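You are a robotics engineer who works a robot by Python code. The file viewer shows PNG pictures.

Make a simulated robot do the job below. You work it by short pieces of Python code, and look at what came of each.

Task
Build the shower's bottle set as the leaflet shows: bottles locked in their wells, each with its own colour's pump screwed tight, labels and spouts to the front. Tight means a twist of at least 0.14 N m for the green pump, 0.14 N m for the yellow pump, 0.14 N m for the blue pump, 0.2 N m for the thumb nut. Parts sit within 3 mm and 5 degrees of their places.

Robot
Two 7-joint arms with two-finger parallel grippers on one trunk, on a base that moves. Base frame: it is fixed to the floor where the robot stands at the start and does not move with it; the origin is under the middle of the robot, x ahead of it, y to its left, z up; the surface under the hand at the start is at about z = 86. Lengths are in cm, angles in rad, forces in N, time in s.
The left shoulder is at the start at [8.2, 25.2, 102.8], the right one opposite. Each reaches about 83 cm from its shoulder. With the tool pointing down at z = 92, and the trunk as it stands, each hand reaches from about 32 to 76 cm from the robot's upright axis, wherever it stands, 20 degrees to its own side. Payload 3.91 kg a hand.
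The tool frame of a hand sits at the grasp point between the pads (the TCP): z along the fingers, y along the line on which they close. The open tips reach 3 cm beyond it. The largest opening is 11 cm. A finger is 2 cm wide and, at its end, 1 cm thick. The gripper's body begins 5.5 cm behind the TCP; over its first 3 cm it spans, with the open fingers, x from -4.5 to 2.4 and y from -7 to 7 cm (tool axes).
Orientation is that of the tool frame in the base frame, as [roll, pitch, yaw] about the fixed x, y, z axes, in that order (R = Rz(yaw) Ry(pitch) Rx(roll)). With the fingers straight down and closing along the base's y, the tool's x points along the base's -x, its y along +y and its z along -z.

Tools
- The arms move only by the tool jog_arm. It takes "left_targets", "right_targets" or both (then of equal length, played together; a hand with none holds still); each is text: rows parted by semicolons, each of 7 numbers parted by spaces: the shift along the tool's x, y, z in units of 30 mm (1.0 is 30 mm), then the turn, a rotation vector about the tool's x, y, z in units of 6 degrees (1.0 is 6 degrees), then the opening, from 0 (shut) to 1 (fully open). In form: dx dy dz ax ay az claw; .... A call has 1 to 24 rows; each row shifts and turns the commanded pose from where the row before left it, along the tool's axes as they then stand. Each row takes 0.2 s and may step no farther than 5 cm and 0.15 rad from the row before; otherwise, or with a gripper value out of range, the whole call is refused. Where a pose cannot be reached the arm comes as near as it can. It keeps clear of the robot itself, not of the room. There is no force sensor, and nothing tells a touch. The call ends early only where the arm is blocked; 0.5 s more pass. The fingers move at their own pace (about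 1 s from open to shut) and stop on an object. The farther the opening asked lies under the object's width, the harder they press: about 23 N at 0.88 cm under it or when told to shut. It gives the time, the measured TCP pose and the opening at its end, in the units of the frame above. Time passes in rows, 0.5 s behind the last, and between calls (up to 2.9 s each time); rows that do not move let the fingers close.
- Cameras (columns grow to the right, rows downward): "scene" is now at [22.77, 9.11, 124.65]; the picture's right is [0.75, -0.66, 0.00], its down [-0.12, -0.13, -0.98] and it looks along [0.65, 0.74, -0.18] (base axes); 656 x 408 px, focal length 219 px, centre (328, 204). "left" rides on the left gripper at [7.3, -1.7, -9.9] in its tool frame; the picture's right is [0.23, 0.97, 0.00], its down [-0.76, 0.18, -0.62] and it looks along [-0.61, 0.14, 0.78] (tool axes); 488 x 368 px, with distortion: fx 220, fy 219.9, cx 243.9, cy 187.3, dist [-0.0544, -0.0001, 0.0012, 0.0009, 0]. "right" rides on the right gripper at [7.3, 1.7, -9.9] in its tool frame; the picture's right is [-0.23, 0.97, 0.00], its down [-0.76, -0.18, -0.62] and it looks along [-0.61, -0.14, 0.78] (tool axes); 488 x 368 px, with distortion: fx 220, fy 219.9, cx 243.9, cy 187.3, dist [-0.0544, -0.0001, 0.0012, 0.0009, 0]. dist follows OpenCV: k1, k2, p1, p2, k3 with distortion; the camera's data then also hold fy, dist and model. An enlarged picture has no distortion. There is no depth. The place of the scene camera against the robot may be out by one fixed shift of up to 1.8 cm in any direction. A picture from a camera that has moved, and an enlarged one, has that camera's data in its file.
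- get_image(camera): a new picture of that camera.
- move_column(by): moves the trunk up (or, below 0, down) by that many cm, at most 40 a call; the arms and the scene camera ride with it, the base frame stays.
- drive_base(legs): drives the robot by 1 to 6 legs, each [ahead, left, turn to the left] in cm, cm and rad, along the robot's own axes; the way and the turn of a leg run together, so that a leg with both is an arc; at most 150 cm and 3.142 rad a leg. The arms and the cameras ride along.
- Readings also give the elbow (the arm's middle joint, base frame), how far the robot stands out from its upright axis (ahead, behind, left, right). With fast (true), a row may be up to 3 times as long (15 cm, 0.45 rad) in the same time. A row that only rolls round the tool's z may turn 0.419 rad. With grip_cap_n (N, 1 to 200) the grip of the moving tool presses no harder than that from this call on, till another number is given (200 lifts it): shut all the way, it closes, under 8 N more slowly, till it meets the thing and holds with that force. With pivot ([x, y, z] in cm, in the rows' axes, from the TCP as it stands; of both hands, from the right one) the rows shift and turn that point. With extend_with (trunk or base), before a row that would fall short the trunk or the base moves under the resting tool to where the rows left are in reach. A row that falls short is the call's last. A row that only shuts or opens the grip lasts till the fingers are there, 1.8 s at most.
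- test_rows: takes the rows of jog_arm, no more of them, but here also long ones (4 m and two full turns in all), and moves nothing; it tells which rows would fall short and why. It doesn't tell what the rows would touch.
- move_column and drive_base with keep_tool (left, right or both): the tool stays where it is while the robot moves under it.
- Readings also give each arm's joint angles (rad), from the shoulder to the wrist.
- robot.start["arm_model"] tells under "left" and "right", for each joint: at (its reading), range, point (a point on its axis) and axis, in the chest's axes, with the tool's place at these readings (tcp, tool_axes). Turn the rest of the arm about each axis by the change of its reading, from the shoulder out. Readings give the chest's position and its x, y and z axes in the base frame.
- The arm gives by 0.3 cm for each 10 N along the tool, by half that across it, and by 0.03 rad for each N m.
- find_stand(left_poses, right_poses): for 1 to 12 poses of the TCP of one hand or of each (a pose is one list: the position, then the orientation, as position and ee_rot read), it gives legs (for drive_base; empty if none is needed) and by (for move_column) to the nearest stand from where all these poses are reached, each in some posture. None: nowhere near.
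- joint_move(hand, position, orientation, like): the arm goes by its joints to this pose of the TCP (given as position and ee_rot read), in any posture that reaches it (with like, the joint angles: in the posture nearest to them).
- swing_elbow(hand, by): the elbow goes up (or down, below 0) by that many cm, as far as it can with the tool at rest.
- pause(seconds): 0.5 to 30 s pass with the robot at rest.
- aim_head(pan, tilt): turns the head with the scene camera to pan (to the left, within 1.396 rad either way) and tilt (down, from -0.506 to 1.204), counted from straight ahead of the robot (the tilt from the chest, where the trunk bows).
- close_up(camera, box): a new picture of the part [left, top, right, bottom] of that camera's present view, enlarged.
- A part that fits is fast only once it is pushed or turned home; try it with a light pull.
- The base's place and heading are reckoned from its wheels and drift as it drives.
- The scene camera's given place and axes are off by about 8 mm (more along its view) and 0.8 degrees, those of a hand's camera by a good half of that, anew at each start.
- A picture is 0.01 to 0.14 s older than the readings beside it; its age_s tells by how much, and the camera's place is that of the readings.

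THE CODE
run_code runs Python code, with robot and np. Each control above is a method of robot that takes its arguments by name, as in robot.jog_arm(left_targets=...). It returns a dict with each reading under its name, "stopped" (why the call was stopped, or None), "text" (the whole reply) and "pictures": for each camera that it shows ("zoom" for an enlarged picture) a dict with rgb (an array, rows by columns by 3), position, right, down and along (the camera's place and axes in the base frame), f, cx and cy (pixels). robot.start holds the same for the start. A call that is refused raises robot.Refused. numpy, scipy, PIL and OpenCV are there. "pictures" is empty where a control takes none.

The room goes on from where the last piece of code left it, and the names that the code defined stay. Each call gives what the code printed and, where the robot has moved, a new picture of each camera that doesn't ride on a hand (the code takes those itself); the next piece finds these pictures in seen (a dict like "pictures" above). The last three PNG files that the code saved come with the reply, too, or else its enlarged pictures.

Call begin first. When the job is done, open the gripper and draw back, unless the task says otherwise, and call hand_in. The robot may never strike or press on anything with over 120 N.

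Request:
begin()

```text
The code runs in /workdir/runs/start0.
time: 0.0
left_position: [39.32, 45.85, 120.02]
left_ee_rot: [-3.141, -0.001, 3.14]
left_grip_width: 10.98
left_joint angles: [0.548, 2.274, 0.483, 1.447, 2.283, -1.97, 0.223]
left_elbow: [12.02, 49.73, 125.24]
right_position: [36.7, 1.71, 118.72]
right_ee_rot: [3.136, -0.002, 3.134]
right_grip_width: 11.02
right_joint angles: [2.779, 0.091, -1.192, 1.426, 2.18, -2.011, 1.604]
right_elbow: [35.11, -25.52, 122.87]
trunk travel left (down, up): [-28.9, 22.5]
robot x, y, heading: [0.03, -0.0, 0.001]
stands out: [43.8, 31.7, 57.3, 32.5]
chest position: [6.52, 0.01, 103.89]
chest axes: [[0.8272, 0.0, -0.5619], [0.0, 1.0, 0.0], [0.5619, 0.0, 0.8272]]
head pan, tilt: [0.852, 0.178]
at 0 s; pictures: scene
```

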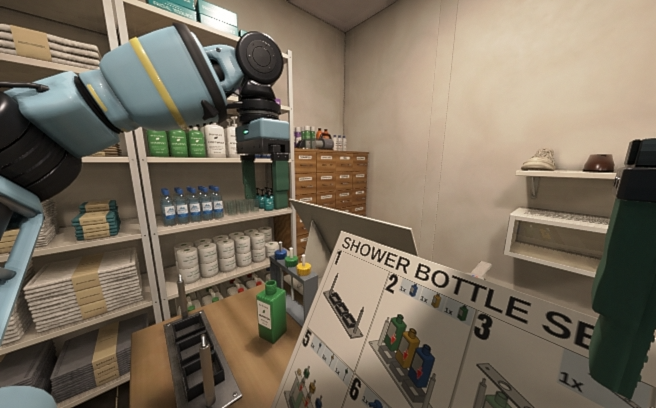

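```python
import json
def short(d,dep=0):
    for k,v in d.items():
        if isinstance(v,dict):
            print(' '*dep+k); short(v,dep+2)
        elif isinstance(v,np.ndarray) and v.size>20: print(' '*dep+k,v.shape)
        else: print(' '*dep+k,v)
short(robot.start)
from PIL import Image
def save(p,name,sc=1):
    im=Image.fromarray(p['rgb'] if isinstance(p,dict) else p)
    if sc!=1: im=im.resize((int(im.width*sc),int(im.height*sc)),Image.LANCZOS)
    im.save(name)
l=robot.get_image(camera='left'); r=robot.get_image(camera='right')
short(l)
save(l['pictures']['left'],'l.png',2); save(r['pictures']['right'],'r.png',2)
```

```text
stopped None
text time: 0.0
left_position: [39.32, 45.85, 120.02]
left_ee_rot: [-3.141, -0.001, 3.14]
left_grip_width: 10.98
left_joint angles: [0.548, 2.274, 0.483, 1.447, 2.283, -1.97, 0.223]
left_elbow: [12.02, 49.73, 125.24]
right_position: [36.7, 1.71, 118.72]
right_ee_rot: [3.136, -0.002, 3.134]
right_grip_width: 11.02
right_joint angles: [2.779, 0.091, -1.192, 1.426, 2.18, -2.011, 1.604]
right_elbow: [35.11, -25.52, 122.87]
trunk travel left (down, up): [-28.9, 22.5]
robot x, y, heading: [0.03, -0.0, 0.001]
stands out: [43.8, 31.7, 57.3, 32.5]
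chest position: [6.52, 0.01, 103.89]
chest axes: [[0.8272, 0.0, -0.5619], [0.0, 1.0, 0.0], [0.5619, 0.0, 0.8272]]
head pan, tilt: [0.852, 0.178]
time 0.0
left_position [39.32, 45.85, 120.02]
left_ee_rot [-3.141, -0.001, 3.14]
left_grip_width 10.98
left_joint angles [0.548, 2.274, 0.483, 1.447, 2.283, -1.97, 0.223]
left_elbow [12.02, 49.73, 125.24]
right_position [36.7, 1.71, 118.72]
right_ee_rot [3.136, -0.002, 3.134]
right_grip_width 11.02
right_joint angles [2.779, 0.091, -1.192, 1.426, 2.18, -2.011, 1.604]
right_elbow [35.11, -25.52, 122.87]
trunk travel left (down, up) [-28.9, 22.5]
robot x, y, heading [0.03, -0.0, 0.001]
stands out [43.8, 31.7, 57.3, 32.5]
chest position [6.52, 0.01, 103.89]
chest axes [[0.8272, 0.0, -0.5619], [0.0, 1.0, 0.0], [0.5619, 0.0, 0.8272]]
head pan, tilt [0.852, 0.178]
pictures
  scene
    position [ 22.77   9.11 124.65]
    right [ 0.7526 -0.6585  0.    ]
    down [-0.117  -0.1337 -0.9841]
    along [ 0.648   0.7406 -0.1776]
    f 218.8
    cx 328.0
    cy 204.0
    age_s 0.036
    rgb (408, 656, 3)
  right
    position [ 29.4    3.29 128.54]
    right [0.2358 0.9718 0.0037]
    down [ 0.7618 -0.1872  0.6201]
    along [ 0.6034 -0.1435 -0.7844]
    f 220.0
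    cx 243.9
    cy 187.3
    fy 219.9
    dist [-0.0544 -0.0001  0.0012  0.0009  0.    ]
    model radial
    age_s 0.021
    rgb (368, 488, 3)
  left
    position [ 31.94  44.25 129.95]
    right [-0.2272  0.9738 -0.001 ]
    down [0.7619 0.1785 0.6227]
    along [ 0.6066  0.1407 -0.7825]
    f 220.0
    cx 243.9
    cy 187.3
    fy 219.9
    dist [-0.0544 -0.0001  0.0012  0.0009  0.    ]
    model radial
    age_s 0.019
    rgb (368, 488, 3)
arm_model
  left
    at [0.54873, 2.27416, 0.48328, 1.4467, 2.28359, -1.97048, 0.22305]
    range [[-1.15192, 2.96706], [-0.40143, 2.56563], [-2.56563, 2.56563], [0.03491, 2.51327], [-2.86234, 2.86234], [-2.00713, 2.00713], [-3.00197, 3.00197]]
    point [[2.0, 18.2, 0.0], [2.0, 25.2, 0.0], [-1.37, 32.81, 5.51], [-7.51, 49.68, 20.66], [-3.57, 50.06, 30.14], [7.38, 45.8, 47.41], [10.48, 45.8, 42.86]]
    axis [[0.0, -1.0, 0.0], [0.8532, 0.0, 0.5215], [0.3373, -0.7627, -0.5518], [0.7487, 0.5727, -0.3339], [-0.5246, 0.2037, -0.8266], [-0.1829, -0.9752, -0.1243], [-0.5619, 0.0, 0.8272]]
    slides [False, False, False, False, False, False, False]
    tcp [18.06, 45.8, 31.69]
    tool_axes [[-0.8272, 0.0, -0.5619], [0.0, 1.0, 0.0], [0.5619, 0.0, -0.8272]]
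  right
    at [2.77822, 0.09163, -1.19258, 1.42628, 2.17939, -2.0101, 1.60448]
    range [[-1.15192, 2.96706], [-0.40143, 2.56563], [-2.56563, 2.56563], [0.03491, 2.51327], [-2.86234, 2.86234], [-2.00713, 2.00713], [-3.00197, 3.00197]]
    point [[2.0, -18.2, 0.0], [2.0, -25.2, 0.0], [5.53, -26.11, 9.29], [12.83, -25.47, 31.61], [11.46, -17.27, 37.65], [6.01, 1.59, 44.8], [9.09, 1.62, 40.25]]
    axis [[0.0, -1.0, 0.0], [0.9347, 0.0, -0.3554], [0.3539, -0.0914, 0.9308], [-0.8806, -0.3678, 0.2987], [-0.2608, 0.9026, 0.3425], [0.828, 0.0267, 0.56], [0.5601, 0.005, -0.8284]]
    slides [False, False, False, False, False, False, False]
    tcp [16.65, 1.68, 29.06]
    tool_axes [[-0.8284, 0.007, -0.5601], [0.003, 1.0, 0.008], [0.5601, 0.005, -0.8284]]
stopped None
text taken
taken 
pictures
  left
    position [ 31.94  44.25 129.95]
    right [-0.2272  0.9738 -0.001 ]
    down [0.7619 0.1785 0.6227]
    along [ 0.6066  0.1407 -0.7825]
    f 220.0
    cx 243.9
    cy 187.3
    fy 219.9
    dist [-0.0544 -0.0001  0.0012  0.0009  0.    ]
    model radial
    age_s 0.019
    rgb (368, 488, 3)
at 0 s; pictures: l.png, r.png
```

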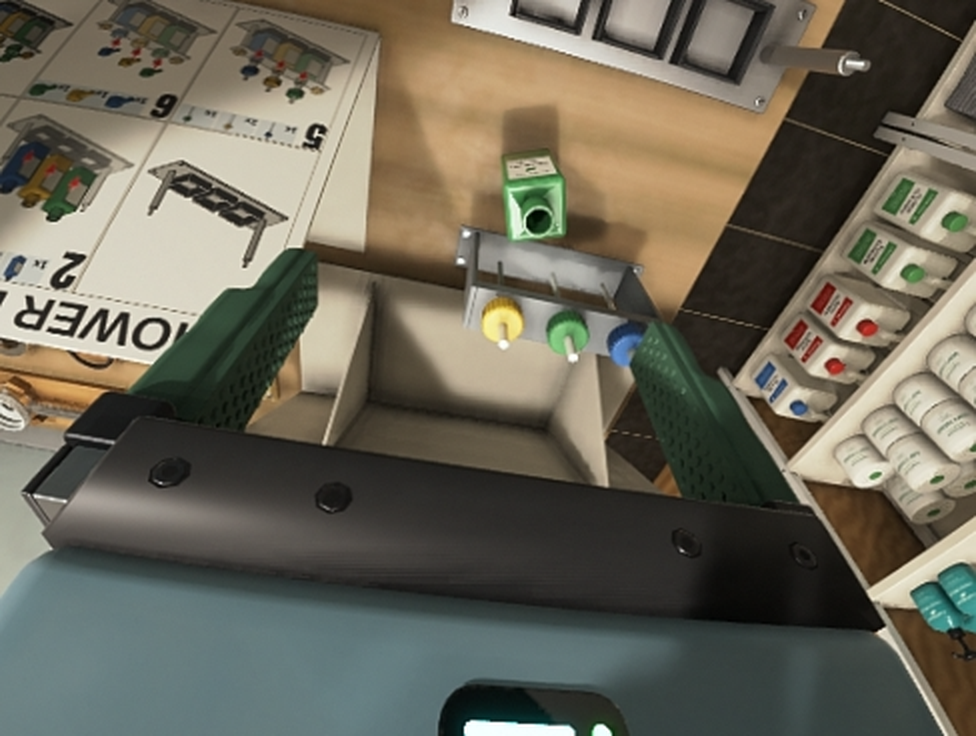

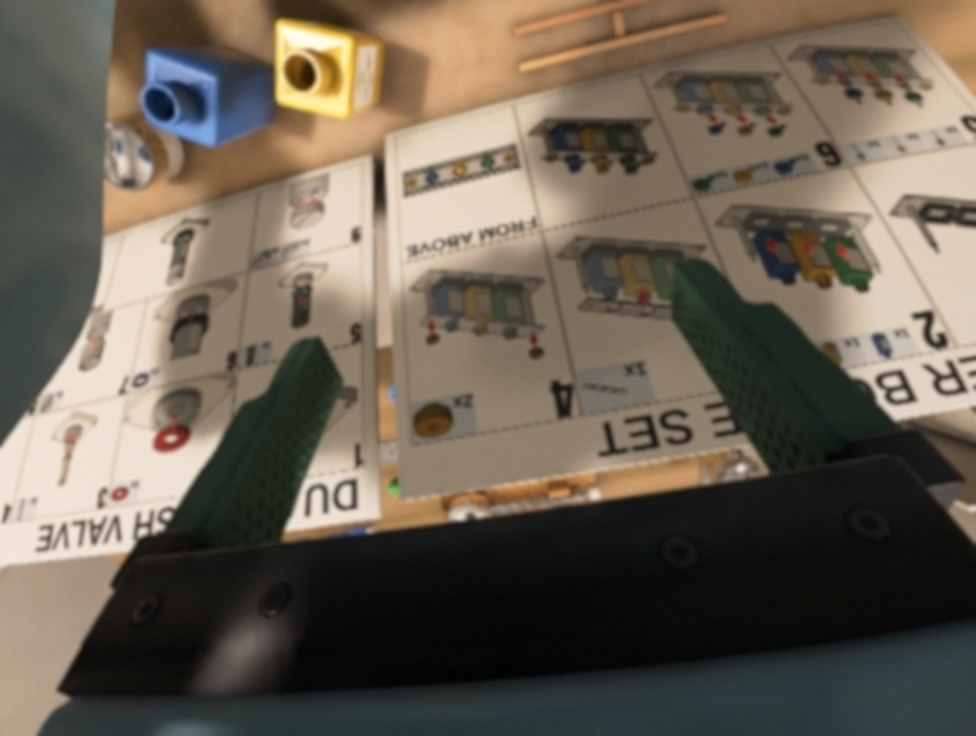

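```python
o=robot.aim_head(pan=0.2,tilt=0.6)
print(o['text'])
p=robot.get_image(camera='scene')['pictures']['scene']; save(p,'s1.png',2)
o=robot.aim_head(pan=0.8,tilt=0.75)
p2=robot.get_image(camera='scene')['pictures']['scene']; save(p2,'s2.png',2)
o=robot.aim_head(pan=-0.5,tilt=0.75)
p3=robot.get_image(camera='scene')['pictures']['scene']; save(p3,'s3.png',2)
for q in (p,p2,p3): print(q['position'],q['along'])
```

```text
time: 1.0
left_position: [39.32, 45.86, 120.02]
left_ee_rot: [-3.141, -0.001, 3.14]
left_grip_width: 10.98
left_joint angles: [0.548, 2.274, 0.483, 1.447, 2.283, -1.97, 0.223]
left_elbow: [12.02, 49.73, 125.24]
right_position: [36.71, 1.71, 118.72]
right_ee_rot: [3.136, -0.002, 3.134]
right_grip_width: 11.02
right_joint angles: [2.779, 0.093, -1.192, 1.426, 2.18, -2.011, 1.604]
right_elbow: [35.11, -25.52, 122.87]
trunk travel left (down, up): [-28.9, 22.5]
robot x, y, heading: [0.03, -0.0, 0.001]
stands out: [43.8, 31.7, 57.3, 32.5]
chest position: [6.52, 0.01, 103.89]
chest axes: [[0.8272, 0.0, -0.5619], [0.0, 1.0, 0.0], [0.5619, 0.0, 0.8272]]
head pan, tilt: [0.852, 0.18]
cut short: leg 1
[ 22.78   9.1  124.64] [ 0.6485  0.74   -0.1785]
[ 22.78   9.1  124.64] [ 0.6484  0.7401 -0.1785]
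[ 22.78   9.1  124.64] [ 0.6484  0.7401 -0.1785]
at 3 s; pictures: scene, s1.png, s2.png, s3.png
```

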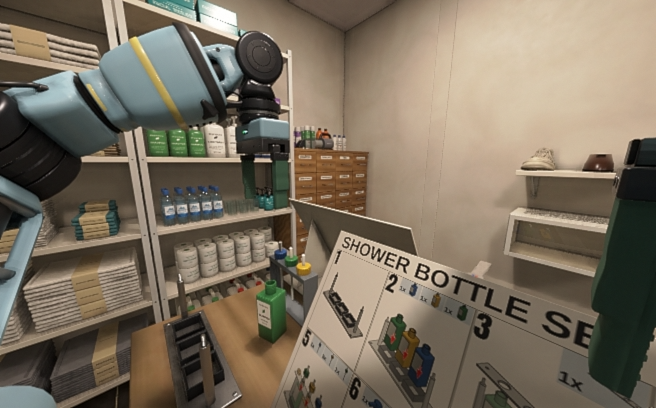

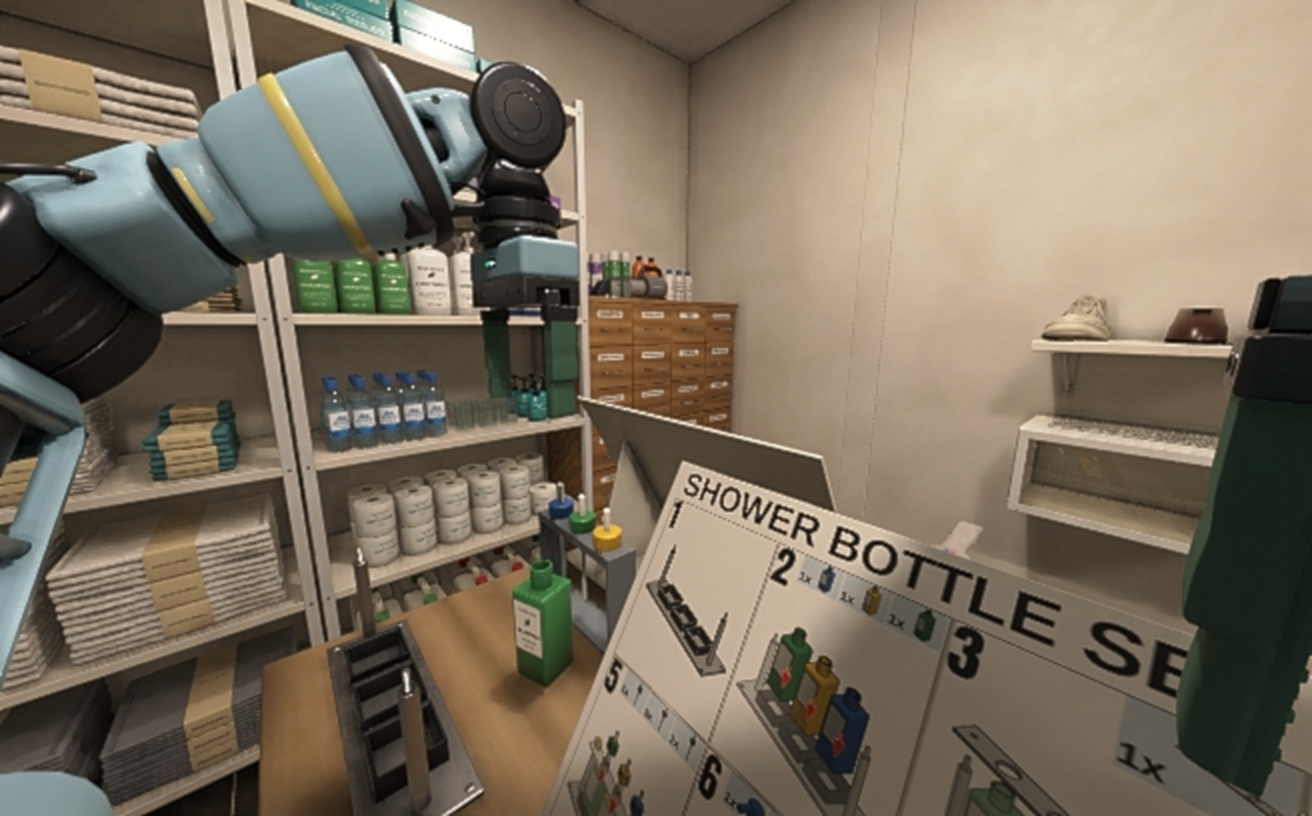

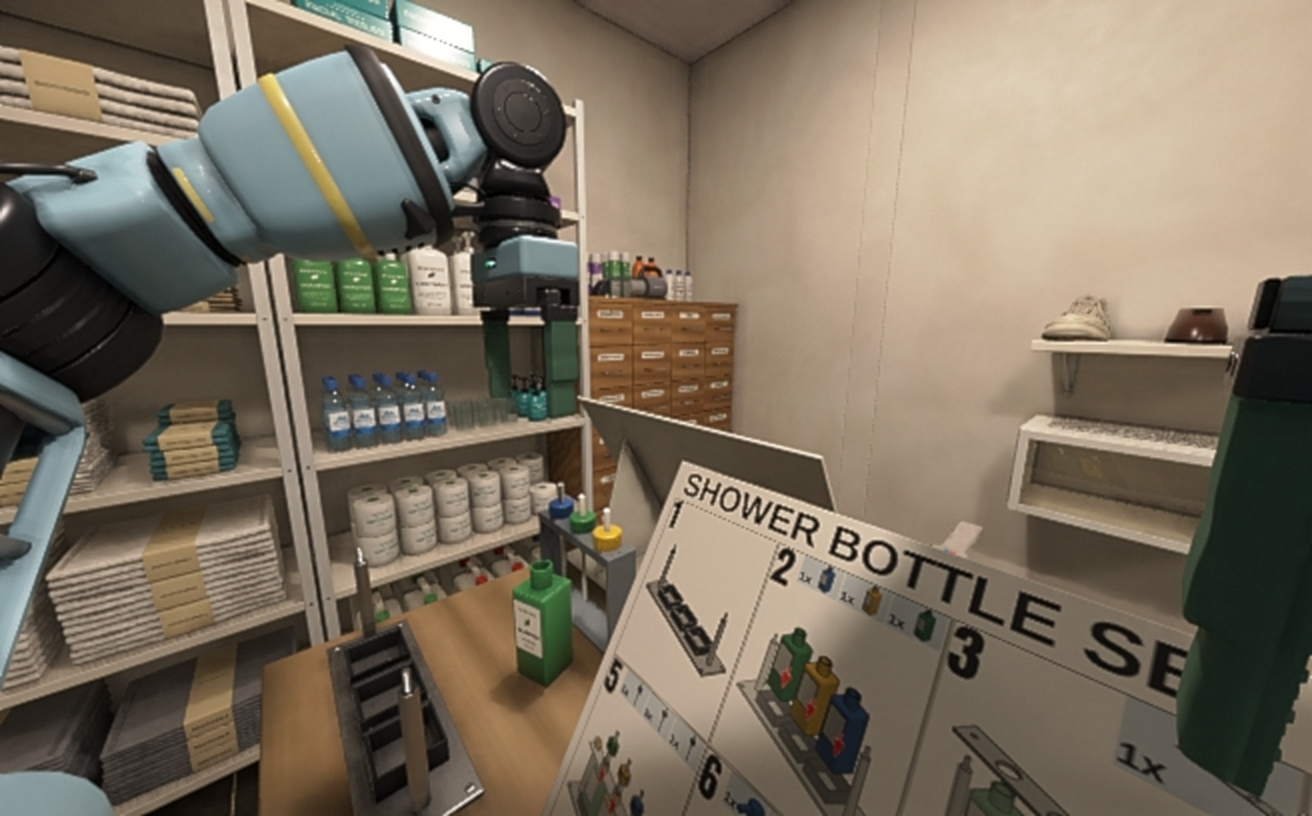

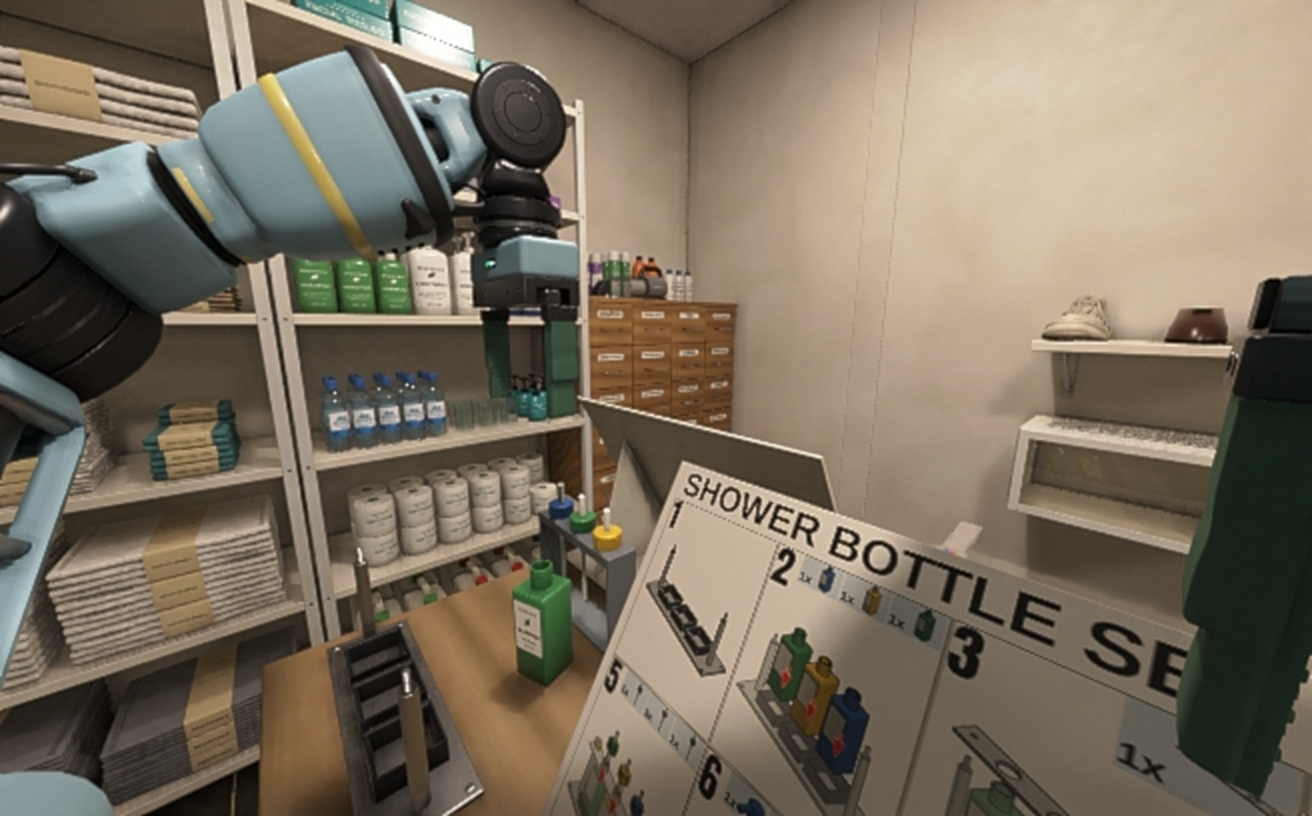

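```python
print(o['stopped']); print({k:v for k,v in o.items() if k not in('text','pictures')}.keys())
from scipy.spatial.transform import Rotation as Rot
import cv2
ST={'o':o}
def upd(o):
    if 'left_position' in o: ST['o']=o
    return o
def pose(h):
    o=ST['o']; return np.array(o[h+'_position'],float), Rot.from_euler('xyz',o[h+'_ee_rot']).as_matrix()
GR={'left':1.0,'right':1.0}
def Rdown(yaw_deg=0):
    # yaw 0: tool x along -X, y along +Y
    return Rot.from_euler('z',yaw_deg,degrees=True).as_matrix()@np.diag([-1.,1,-1])
def mkrows(p0,R0,p1,R1,g,step=2.5,astep=0.12,nmin=1):
    d=np.array(p1,float)-p0
    rv=Rot.from_matrix(R0.T@R1).as_rotvec()
    n=int(max(nmin,np.ceil(np.linalg.norm(d)/step-1e-9),np.ceil(np.linalg.norm(rv)/astep-1e-9)))
    rows=[];R=R0.copy()
    for i in range(n):
        dl=R.T@(d/n)
        rows.append(list(dl/3.0)+list(np.degrees(rv/n)/6)+[g])
        R=R@Rot.from_rotvec(rv/n).as_matrix()
    return rows
def fmt(rows): return '; '.join(' '.join('%.5f'%v for v in r) for r in rows)
def brief(o,h=None):
    for hh in ([h] if h else ['left','right']):
        print(hh,o[hh+'_position'],o[hh+'_ee_rot'],'w',o[hh+'_grip_width'],'q',o[hh+'_joint angles'],'el',o[hh+'_elbow'])
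    if o.get('stopped'): print('STOPPED',o['stopped'])
    ex=[l for l in o['text'].split('\n') if not any(l.startswith(s) for s in ('time','left_','right_','trunk','robot x','stands','chest','head'))]
    if ex: print('EXTRA',ex)
def jog(h,rows,**kw):
    for i in range(0,len(rows),24):
        o=upd(robot.jog_arm(**{h+'_targets':fmt(rows[i:i+24])},**kw))
        if o.get('stopped'): break
    GR[h]=rows[-1][6]
    return o
def goto(h,p=None,R=None,g=None,step=2.5,astep=0.12,quiet=False,**kw):
    p0,R0=pose(h)
    if p is None:p=p0
    if R is None:R=R0
    if g is None:g=GR[h]
    o=jog(h,mkrows(p0,R0,p,R,g,step,astep),**kw)
    if not quiet or o.get('stopped'): brief(o,h)
    return o
def test(h,p,R=None):
    p0,R0=pose(h)
    if R is None:R=R0
    rows=mkrows(p0,R0,p,R,GR[h],step=5,astep=0.15)
    if len(rows)>24: rows=mkrows(p0,R0,p,R,GR[h],step=1e9,astep=1e9,nmin=24)
    o=robot.test_rows(**{h+'_targets':fmt(rows)})
    print(o['text']); return o
def pic(c): return robot.get_image(camera=c)['pictures'][c]
def ray(p,u,v):
    if 'dist' in p and p['dist'] is not None:
        K=np.array([[p['f'],0,p['cx']],[0,p.get('fy',p['f']),p['cy']],[0,0,1.]])
        x,y=cv2.undistortPoints(np.array([[[u,v]]],float),K,np.array(p['dist'],float))[0,0]
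    else: x,y=(u-p['cx'])/p['f'],(v-p['cy'])/p.get('fy',p['f'])
    d=np.array(p['along'])+x*np.array(p['right'])+y*np.array(p['down'])
    return np.array(p['position'],float),d/np.linalg.norm(d)
def onz(p,u,v,z):
    c,d=ray(p,u,v); return c+d*(z-c[2])/d[2]
def tri(*obs):
    A=np.zeros((3,3));b=np.zeros(3);rs=[]
    for p,u,v in obs:
        c,d=ray(p,u,v);M=np.eye(3)-np.outer(d,d);A+=M;b+=M@c;rs.append((c,M))
    X=np.linalg.solve(A,b)
    return X.round(2),[round(float(np.linalg.norm(M@(X-c))),2) for c,M in rs]
def proj(p,X):
    X=np.atleast_2d(np.array(X,float))-np.array(p['position'])
    z=X@np.array(p['along']);x=X@np.array(p['right'])/z;y=X@np.array(p['down'])/z
    if 'dist' in p and p['dist'] is not None:
        k1,k2,p1,p2,k3=p['dist'];r2=x*x+y*y;k=1+k1*r2+k2*r2**2+k3*r2**3
        x,y=x*k+2*p1*x*y+p2*(r2+2*x*x),y*k+p1*(r2+2*y*y)+2*p2*x*y
    return np.stack([p['cx']+p['f']*x,p['cy']+p.get('fy',p['f'])*y],1)
L0=l['pictures']['left'];R0_=r['pictures']['right'];S0=p
print('leaflet corner bottom-left', onz(L0,190,17,86), onz(R0_,450,8,86),onz(R0_,193,67,86))
print('green neck',tri((S0,270.5,283),(L0,268.5,109)))
print('yellow stem',tri((S0,303,255),(L0,251.5,171.5)))
print('"1" ',tri((S0,342,231),(L0,100,182)))
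print('post',tri((S0,179.5,274),(L0,431,32)))
test('right',[36,-25,122])
```

```text
None
dict_keys(['stopped', 'time', 'left_position', 'left_ee_rot', 'left_grip_width', 'left_joint angles', 'left_elbow', 'right_position', 'right_ee_rot', 'right_grip_width', 'right_joint angles', 'right_elbow', 'trunk travel left (down, up)', 'robot x, y, heading', 'stands out', 'chest position', 'chest axes', 'head pan, tilt', 'cut short'])
leaflet corner bottom-left [33.59646834 35.59302545 86.        ] [34.24596706 36.23765109 86.        ] [33.9500923  -6.81218675 86.        ]
green neck (array([41.6 , 49.79, 99.51]), [0.37, 0.37])
yellow stem (array([ 49.77,  49.3 , 103.59]), [0.44, 0.44])
"1"  (array([ 47.18,  33.61, 113.75]), [0.16, 0.16])
post (array([ 27.62,  65.27, 100.46]), [0.09, 0.09])
right hand would fall short: row 1, 2, 3, 4, 5, 6 (row 1: the arm would meet the robot's body; short by 4.0 cm and 0.0 rad; another posture of the arm reaches the last pose; with extend_with the robot looks for a place from which the rows are in reach)
at 3 s; pictures: scene
```

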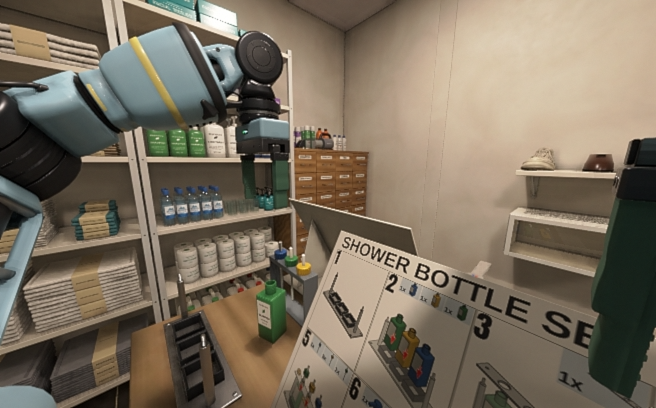

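```python
for t in ([42,1.7,120],[42,-3,120],[40,-3,122],[36.7,1.7,122],[44,-10,122],[42,3,119],[37,-3,118.7]):
    print(t); test('right',t)
```

```text
[42, 1.7, 120]
every row is in reach
[42, -3, 120]
every row is in reach
[40, -3, 122]
right hand would fall short: row 1, 2 (row 1: the arm would meet the robot's body; short by 1.4 cm and 0.0 rad; the last pose is in reach with the trunk moved by 5.0 cm; with extend_with the robot looks for a place from which the rows are in reach)
[36.7, 1.7, 122]
right hand would fall short: row 1 (row 1: the arm would meet the robot's body; short by 3.1 cm and 0.0 rad; the last pose is in reach with the trunk moved by 5.0 cm; with extend_with the robot looks for a place from which the rows are in reach)
[44, -10, 122]
right hand would fall short: row 1, 2, 3 (row 1: the arm would meet the robot's body; short by 3.0 cm and 0.0 rad; another posture of the arm reaches the last pose; with extend_with the robot looks for a place from which the rows are in reach)
[42, 3, 119]
every row is in reach
[37, -3, 118.7]
right hand would fall short: row 1 (row 1: the arm would meet the robot's body; short by 3.9 cm and 0.0 rad; the last pose is in reach with the trunk moved by 10.0 cm; with extend_with the robot looks for a place from which the rows are in reach)
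at 3 s; pictures: scene
```

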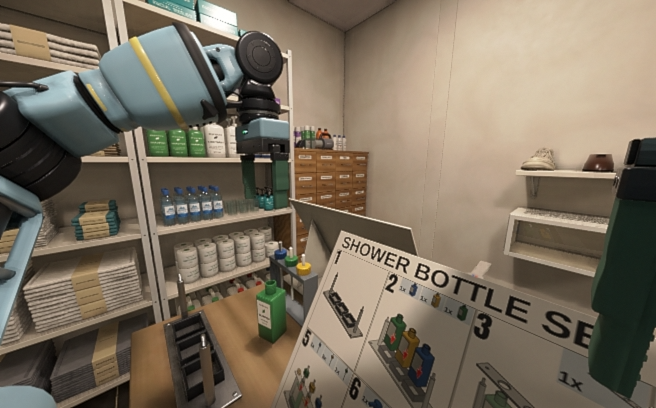

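```python
o=upd(robot.move_column(by=8)); print(o['text'])
p0,_=pose('right')
for t in ([42,-3,p0[2]],[44,-15,p0[2]],[40,-30,p0[2]]):
    print(t); test('right',t)
```

```text
time: 3.6
left_position: [39.32, 45.85, 120.02]
left_ee_rot: [-3.141, -0.001, 3.14]
left_grip_width: 10.98
left_joint angles: [0.548, 2.274, 0.483, 1.447, 2.283, -1.97, 0.223]
left_elbow: [12.02, 49.73, 125.24]
right_position: [36.7, 1.71, 118.72]
right_ee_rot: [3.136, -0.002, 3.134]
right_grip_width: 11.02
right_joint angles: [2.779, 0.093, -1.192, 1.426, 2.18, -2.011, 1.604]
right_elbow: [35.11, -25.52, 122.87]
trunk travel left (down, up): [-28.9, 22.5]
robot x, y, heading: [0.03, -0.0, 0.001]
stands out: [43.8, 31.7, 57.3, 32.5]
chest position: [6.52, 0.01, 103.89]
chest axes: [[0.8272, 0.0, -0.5619], [0.0, 1.0, 0.0], [0.5619, 0.0, 0.8272]]
head pan, tilt: [0.852, 0.18]
stopped: the arm was blocked; the commanded pose is now the measured one
[42, -3, np.float64(118.72)]
every row is in reach
[44, -15, np.float64(118.72)]
right hand would fall short: row 1, 2, 3, 4 (row 1: the arm would meet the robot's body; short by 3.1 cm and 0.0 rad; another posture of the arm reaches the last pose; with extend_with the robot looks for a place from which the rows are in reach)
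[40, -30, np.float64(118.72)]
right hand would fall short: row 1, 2, 3, 4, 5, 6, 7 (row 1: the arm would meet the robot's body; short by 3.7 cm and 0.0 rad; another posture of the arm reaches the last pose; with extend_with the robot looks for a place from which the rows are in reach)
at 4 s; pictures: scene
```

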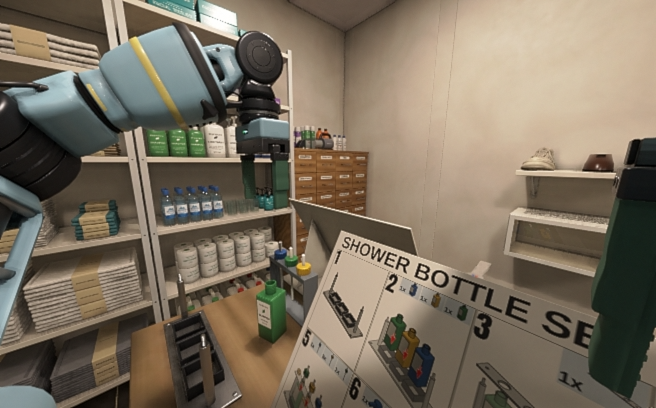

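```python
o=goto('right',[42,1.0,120],step=1.5)
p0,_=pose('right')
for t in ([44,-15,122],[42,-30,122]):
    print(t); test('right',t)
```

```text
right [41.92, 0.98, 120.03] [3.135, -0.003, 3.135] w 11.02 q [2.836, 0.08, -1.33, 1.222, 2.162, -2.014, 1.372] el [33.79, -25.28, 124.16]
EXTRA ["right joints allow a turn about the tool's z of: [1.571, -4.363]"]
[44, -15, 122]
right hand would fall short: row 4 (row 4: joint 1, 6 at its end (1 is at the shoulder); short by 2.2 cm and 0.0 rad; the last pose is in reach with the trunk moved by 5.0 cm; with extend_with the robot looks for a place from which the rows are in reach)
[42, -30, 122]
right hand would fall short: row 2, 3, 4, 5, 6, 7 (row 2: the arm would meet the robot's body; short by 4.5 cm and 0.0 rad; another posture of the arm reaches the last pose; with extend_with the robot looks for a place from which the rows are in reach)
at 5 s; pictures: scene
```

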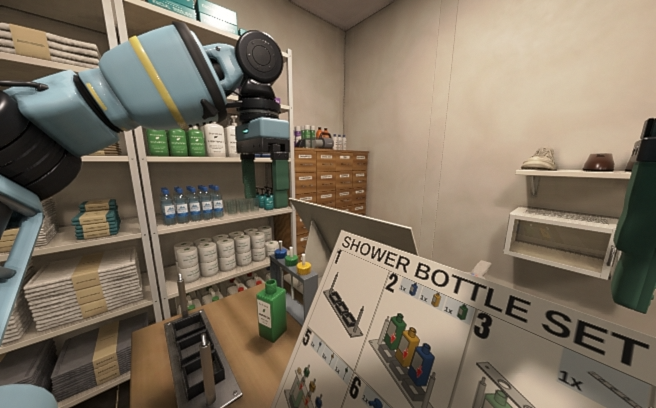

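```python
o=upd(robot.move_column(by=10)); print(o['text'])
p0,_=pose('right')
for t in ([44,-15,p0[2]],[42,-30,p0[2]],[42,-30,p0[2]-5]):
    print(t); test('right',t)
```

```text
time: 6.6
left_position: [39.46, 45.73, 129.96]
left_ee_rot: [-3.141, -0.001, 3.14]
left_grip_width: 10.98
left_joint angles: [0.363, 2.288, 0.536, 1.384, 2.269, -1.976, 0.209]
left_elbow: [12.04, 49.12, 135.34]
right_position: [41.93, 0.95, 129.77]
right_ee_rot: [3.134, -0.001, 3.132]
right_grip_width: 11.02
right_joint angles: [2.745, 0.066, -1.388, 1.147, 2.166, -2.005, 1.292]
right_elbow: [31.9, -24.5, 134.18]
trunk travel left (down, up): [-38.9, 12.5]
robot x, y, heading: [0.04, -0.0, 0.001]
stands out: [46.7, 29.5, 56.9, 31.6]
chest position: [4.89, 0.03, 113.52]
chest axes: [[0.8847, -0.0001, -0.4662], [0.0, 1.0, -0.0002], [0.4662, 0.0001, 0.8847]]
head pan, tilt: [0.852, 0.182]
[44, -15, np.float64(129.77)]
every row is in reach
[42, -30, np.float64(129.77)]
right hand would fall short: row 6, 7 (row 6: joint 1, 6 at its end (1 is at the shoulder); short by 1.2 cm and 0.0 rad; another posture of the arm reaches the last pose; with extend_with the robot looks for a place from which the rows are in reach)
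[42, -30, np.float64(124.77000000000001)]
every row is in reach
at 7 s; pictures: scene
```

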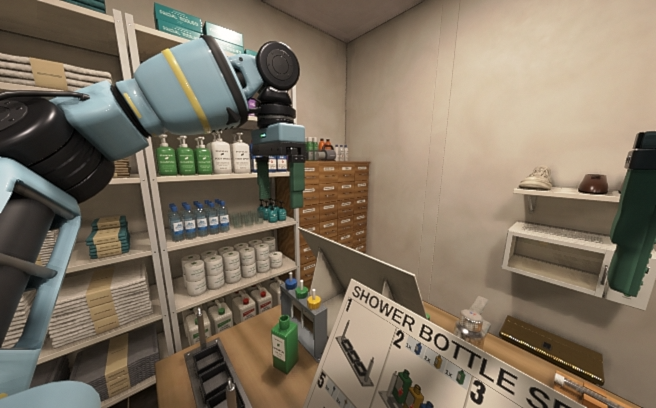

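```python
o=goto('right',[42,-30,124.7],step=3)
o=upd(robot.aim_head(pan=0.2,tilt=0.7)); print(o['head pan, tilt'],o.get('cut short'))
p=pic('scene'); save(p,'s1.png',2)
o=upd(robot.aim_head(pan=0.9,tilt=0.8)); print(o['head pan, tilt'],o.get('cut short'))
p2=pic('scene'); save(p2,'s2.png',2)
o=upd(robot.aim_head(pan=-0.6,tilt=0.8)); print(o['head pan, tilt'],o.get('cut short'))
p3=pic('scene'); save(p3,'s3.png',2)
for q in (p,p2,p3): print(q['position'],q['along'])
```

```text
right [42.31, -30.07, 125.12] [3.134, -0.001, 3.136] w 11.02 q [2.869, 0.887, -1.696, 1.649, 2.159, -2.016, 0.874] el [22.76, -49.06, 129.22]
EXTRA ["right joints allow a turn about the tool's z of: [2.094, -3.84]"]
[0.202, 0.698] None
[0.902, 0.799] None
[-0.599, 0.801] None
[ 22.33   2.14 128.92] [ 0.7507  0.1535 -0.6426]
[ 18.1    7.88 127.86] [ 0.4321  0.5466 -0.7173]
[ 20.16  -5.66 127.86] [ 0.575  -0.3927 -0.7177]
at 14 s; pictures: scene, s1.png, s2.png, s3.png
```

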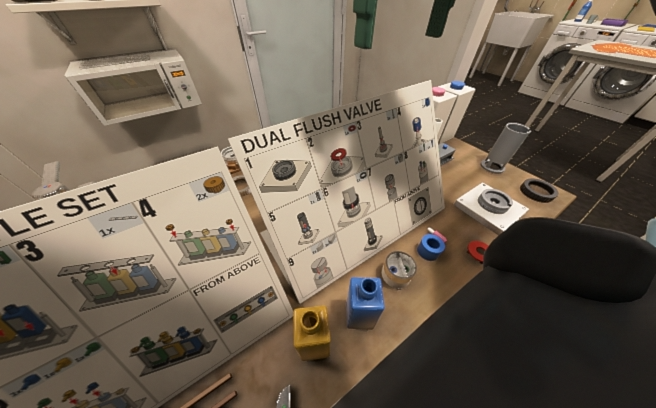

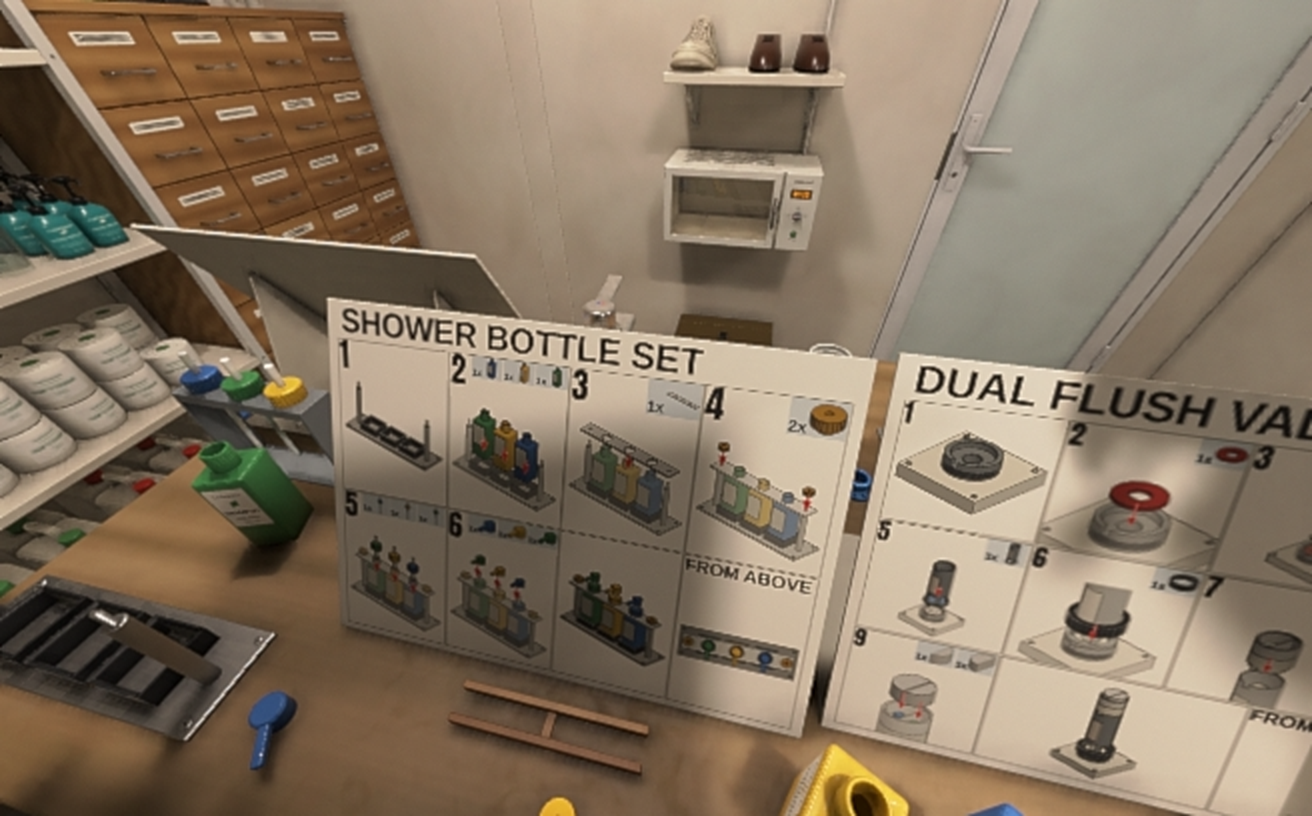

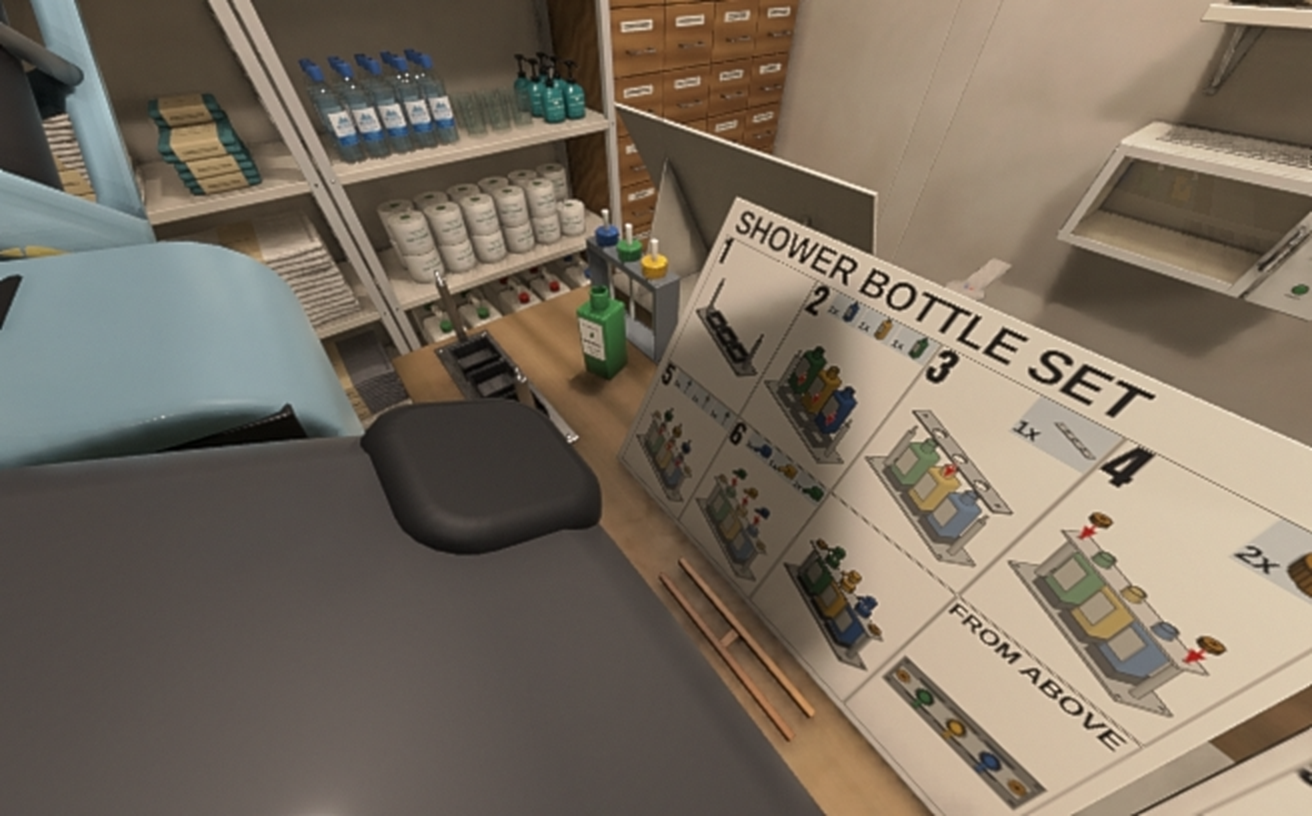

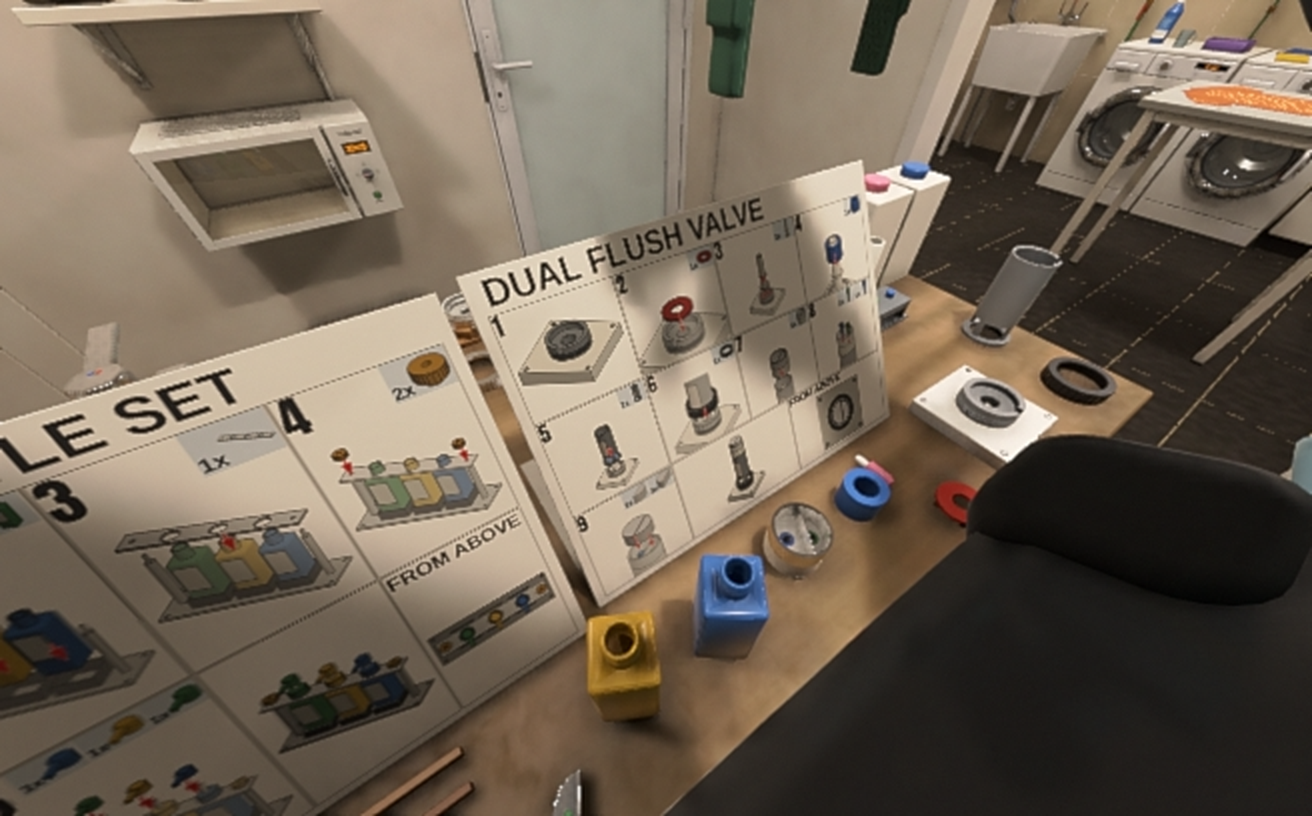

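```python
o=upd(robot.aim_head(pan=0.35,tilt=0.85))
p=pic('scene')
def zoom(c,box):
    z=robot.close_up(camera=c,box=[int(b) for b in box])['pictures']
    return z['zoom'] if 'zoom' in z else list(z.values())[0]
save(p,'s1.png',2)
```

```text
at 16 s; pictures: scene, s1.png
```

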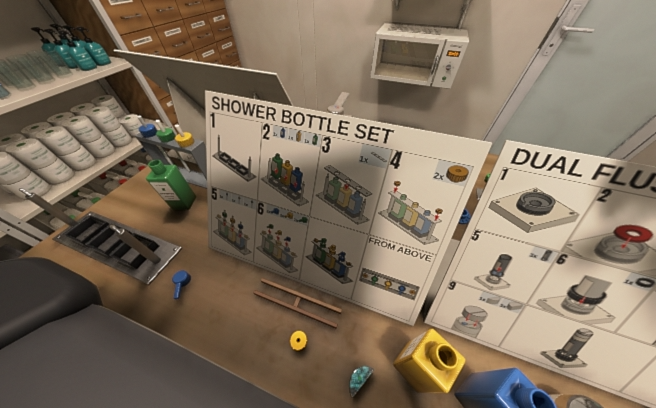

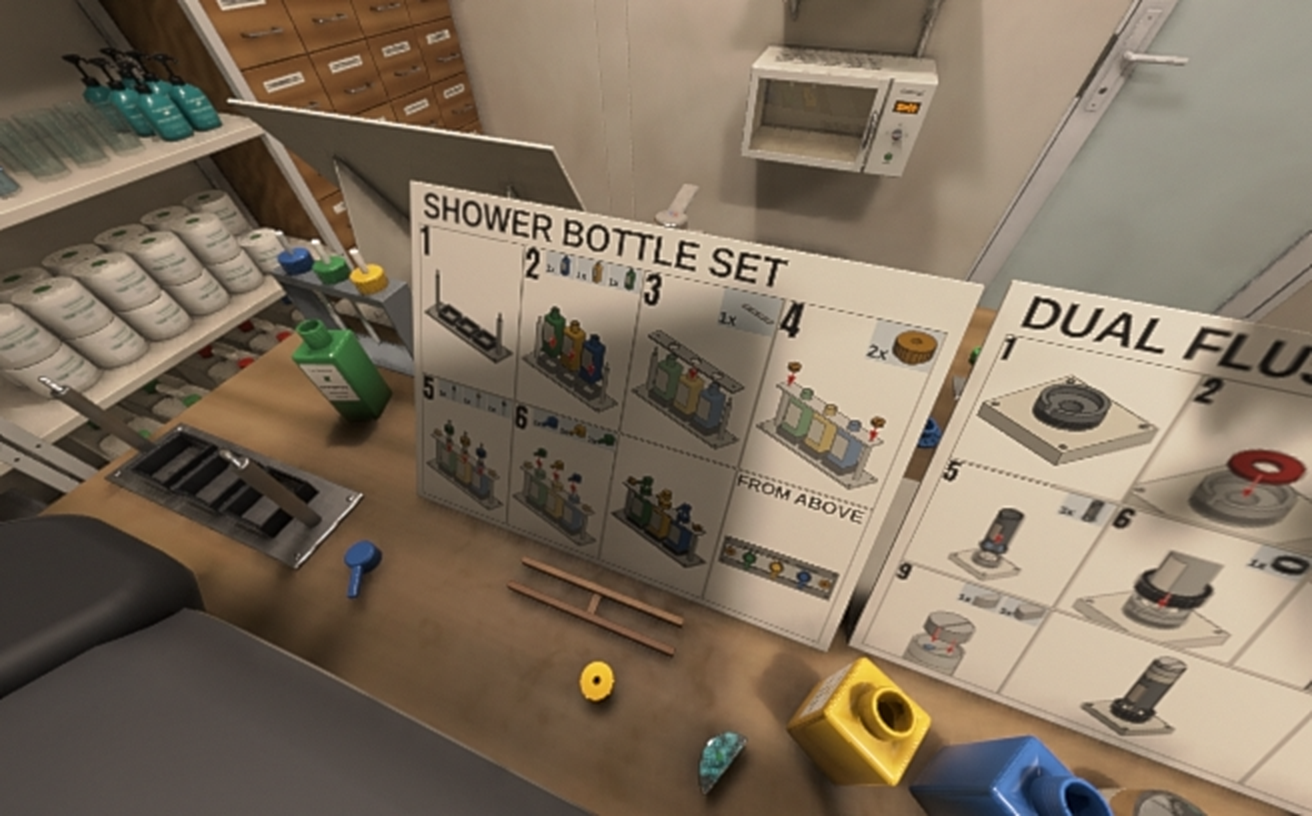

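```python
def enh(z,gain=None):
    a=z['rgb'].astype(float)
    g=cv2.GaussianBlur(a.mean(2),(0,0),60)[...,None]
    return np.clip(a/g*150,0,255).astype(np.uint8)
for i,b in enumerate([(205,110,325,210),(305,125,415,230),(370,140,490,250)]):
    z=zoom('scene',b); print(z['rgb'].shape); save(enh(z),f'z{i}.png',1.5)
```

```text
(408, 656, 3)
(408, 656, 3)
(408, 656, 3)
at 16 s; pictures: z0.png, z1.png, z2.png
```

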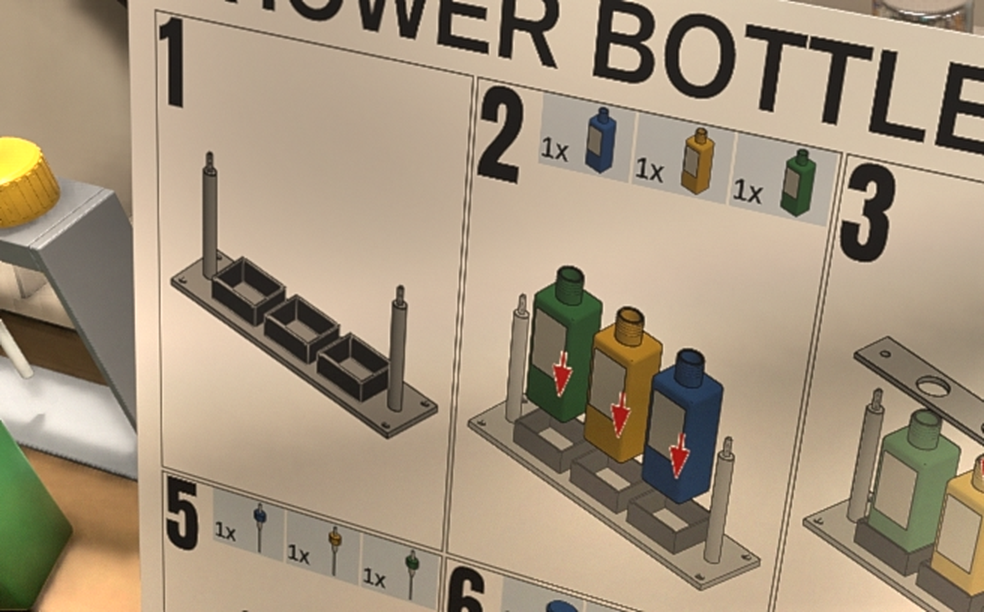

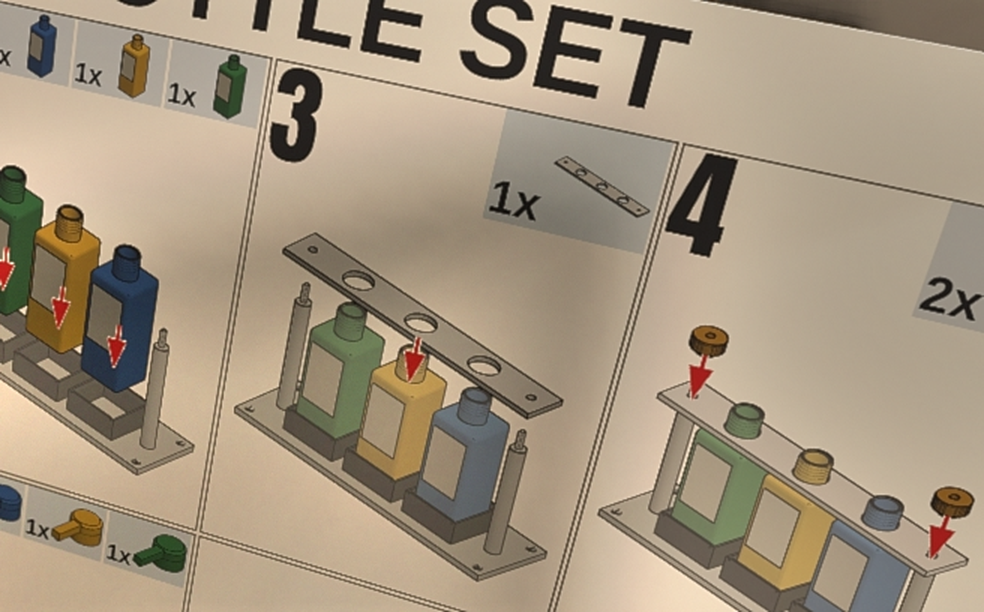

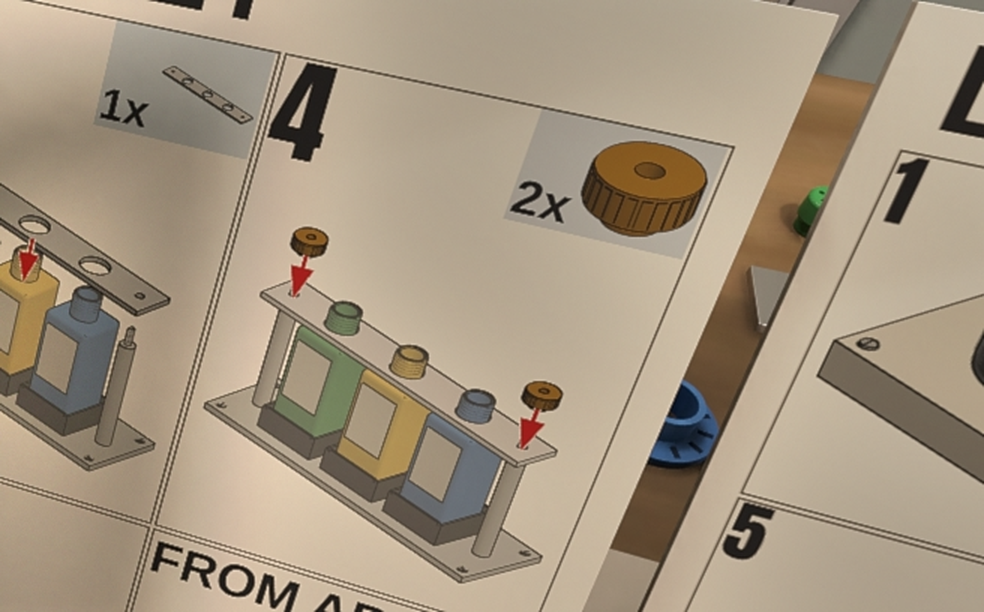

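```python
for i,b in enumerate([(205,180,315,280),(285,210,375,300),(345,230,445,320)]):
    z=zoom('scene',b); print(z['rgb'].shape); save(enh(z),f'z{i}.png',1.5)
```

```text
(408, 656, 3)
(408, 656, 3)
(408, 656, 3)
at 16 s; pictures: z0.png, z1.png, z2.png
```

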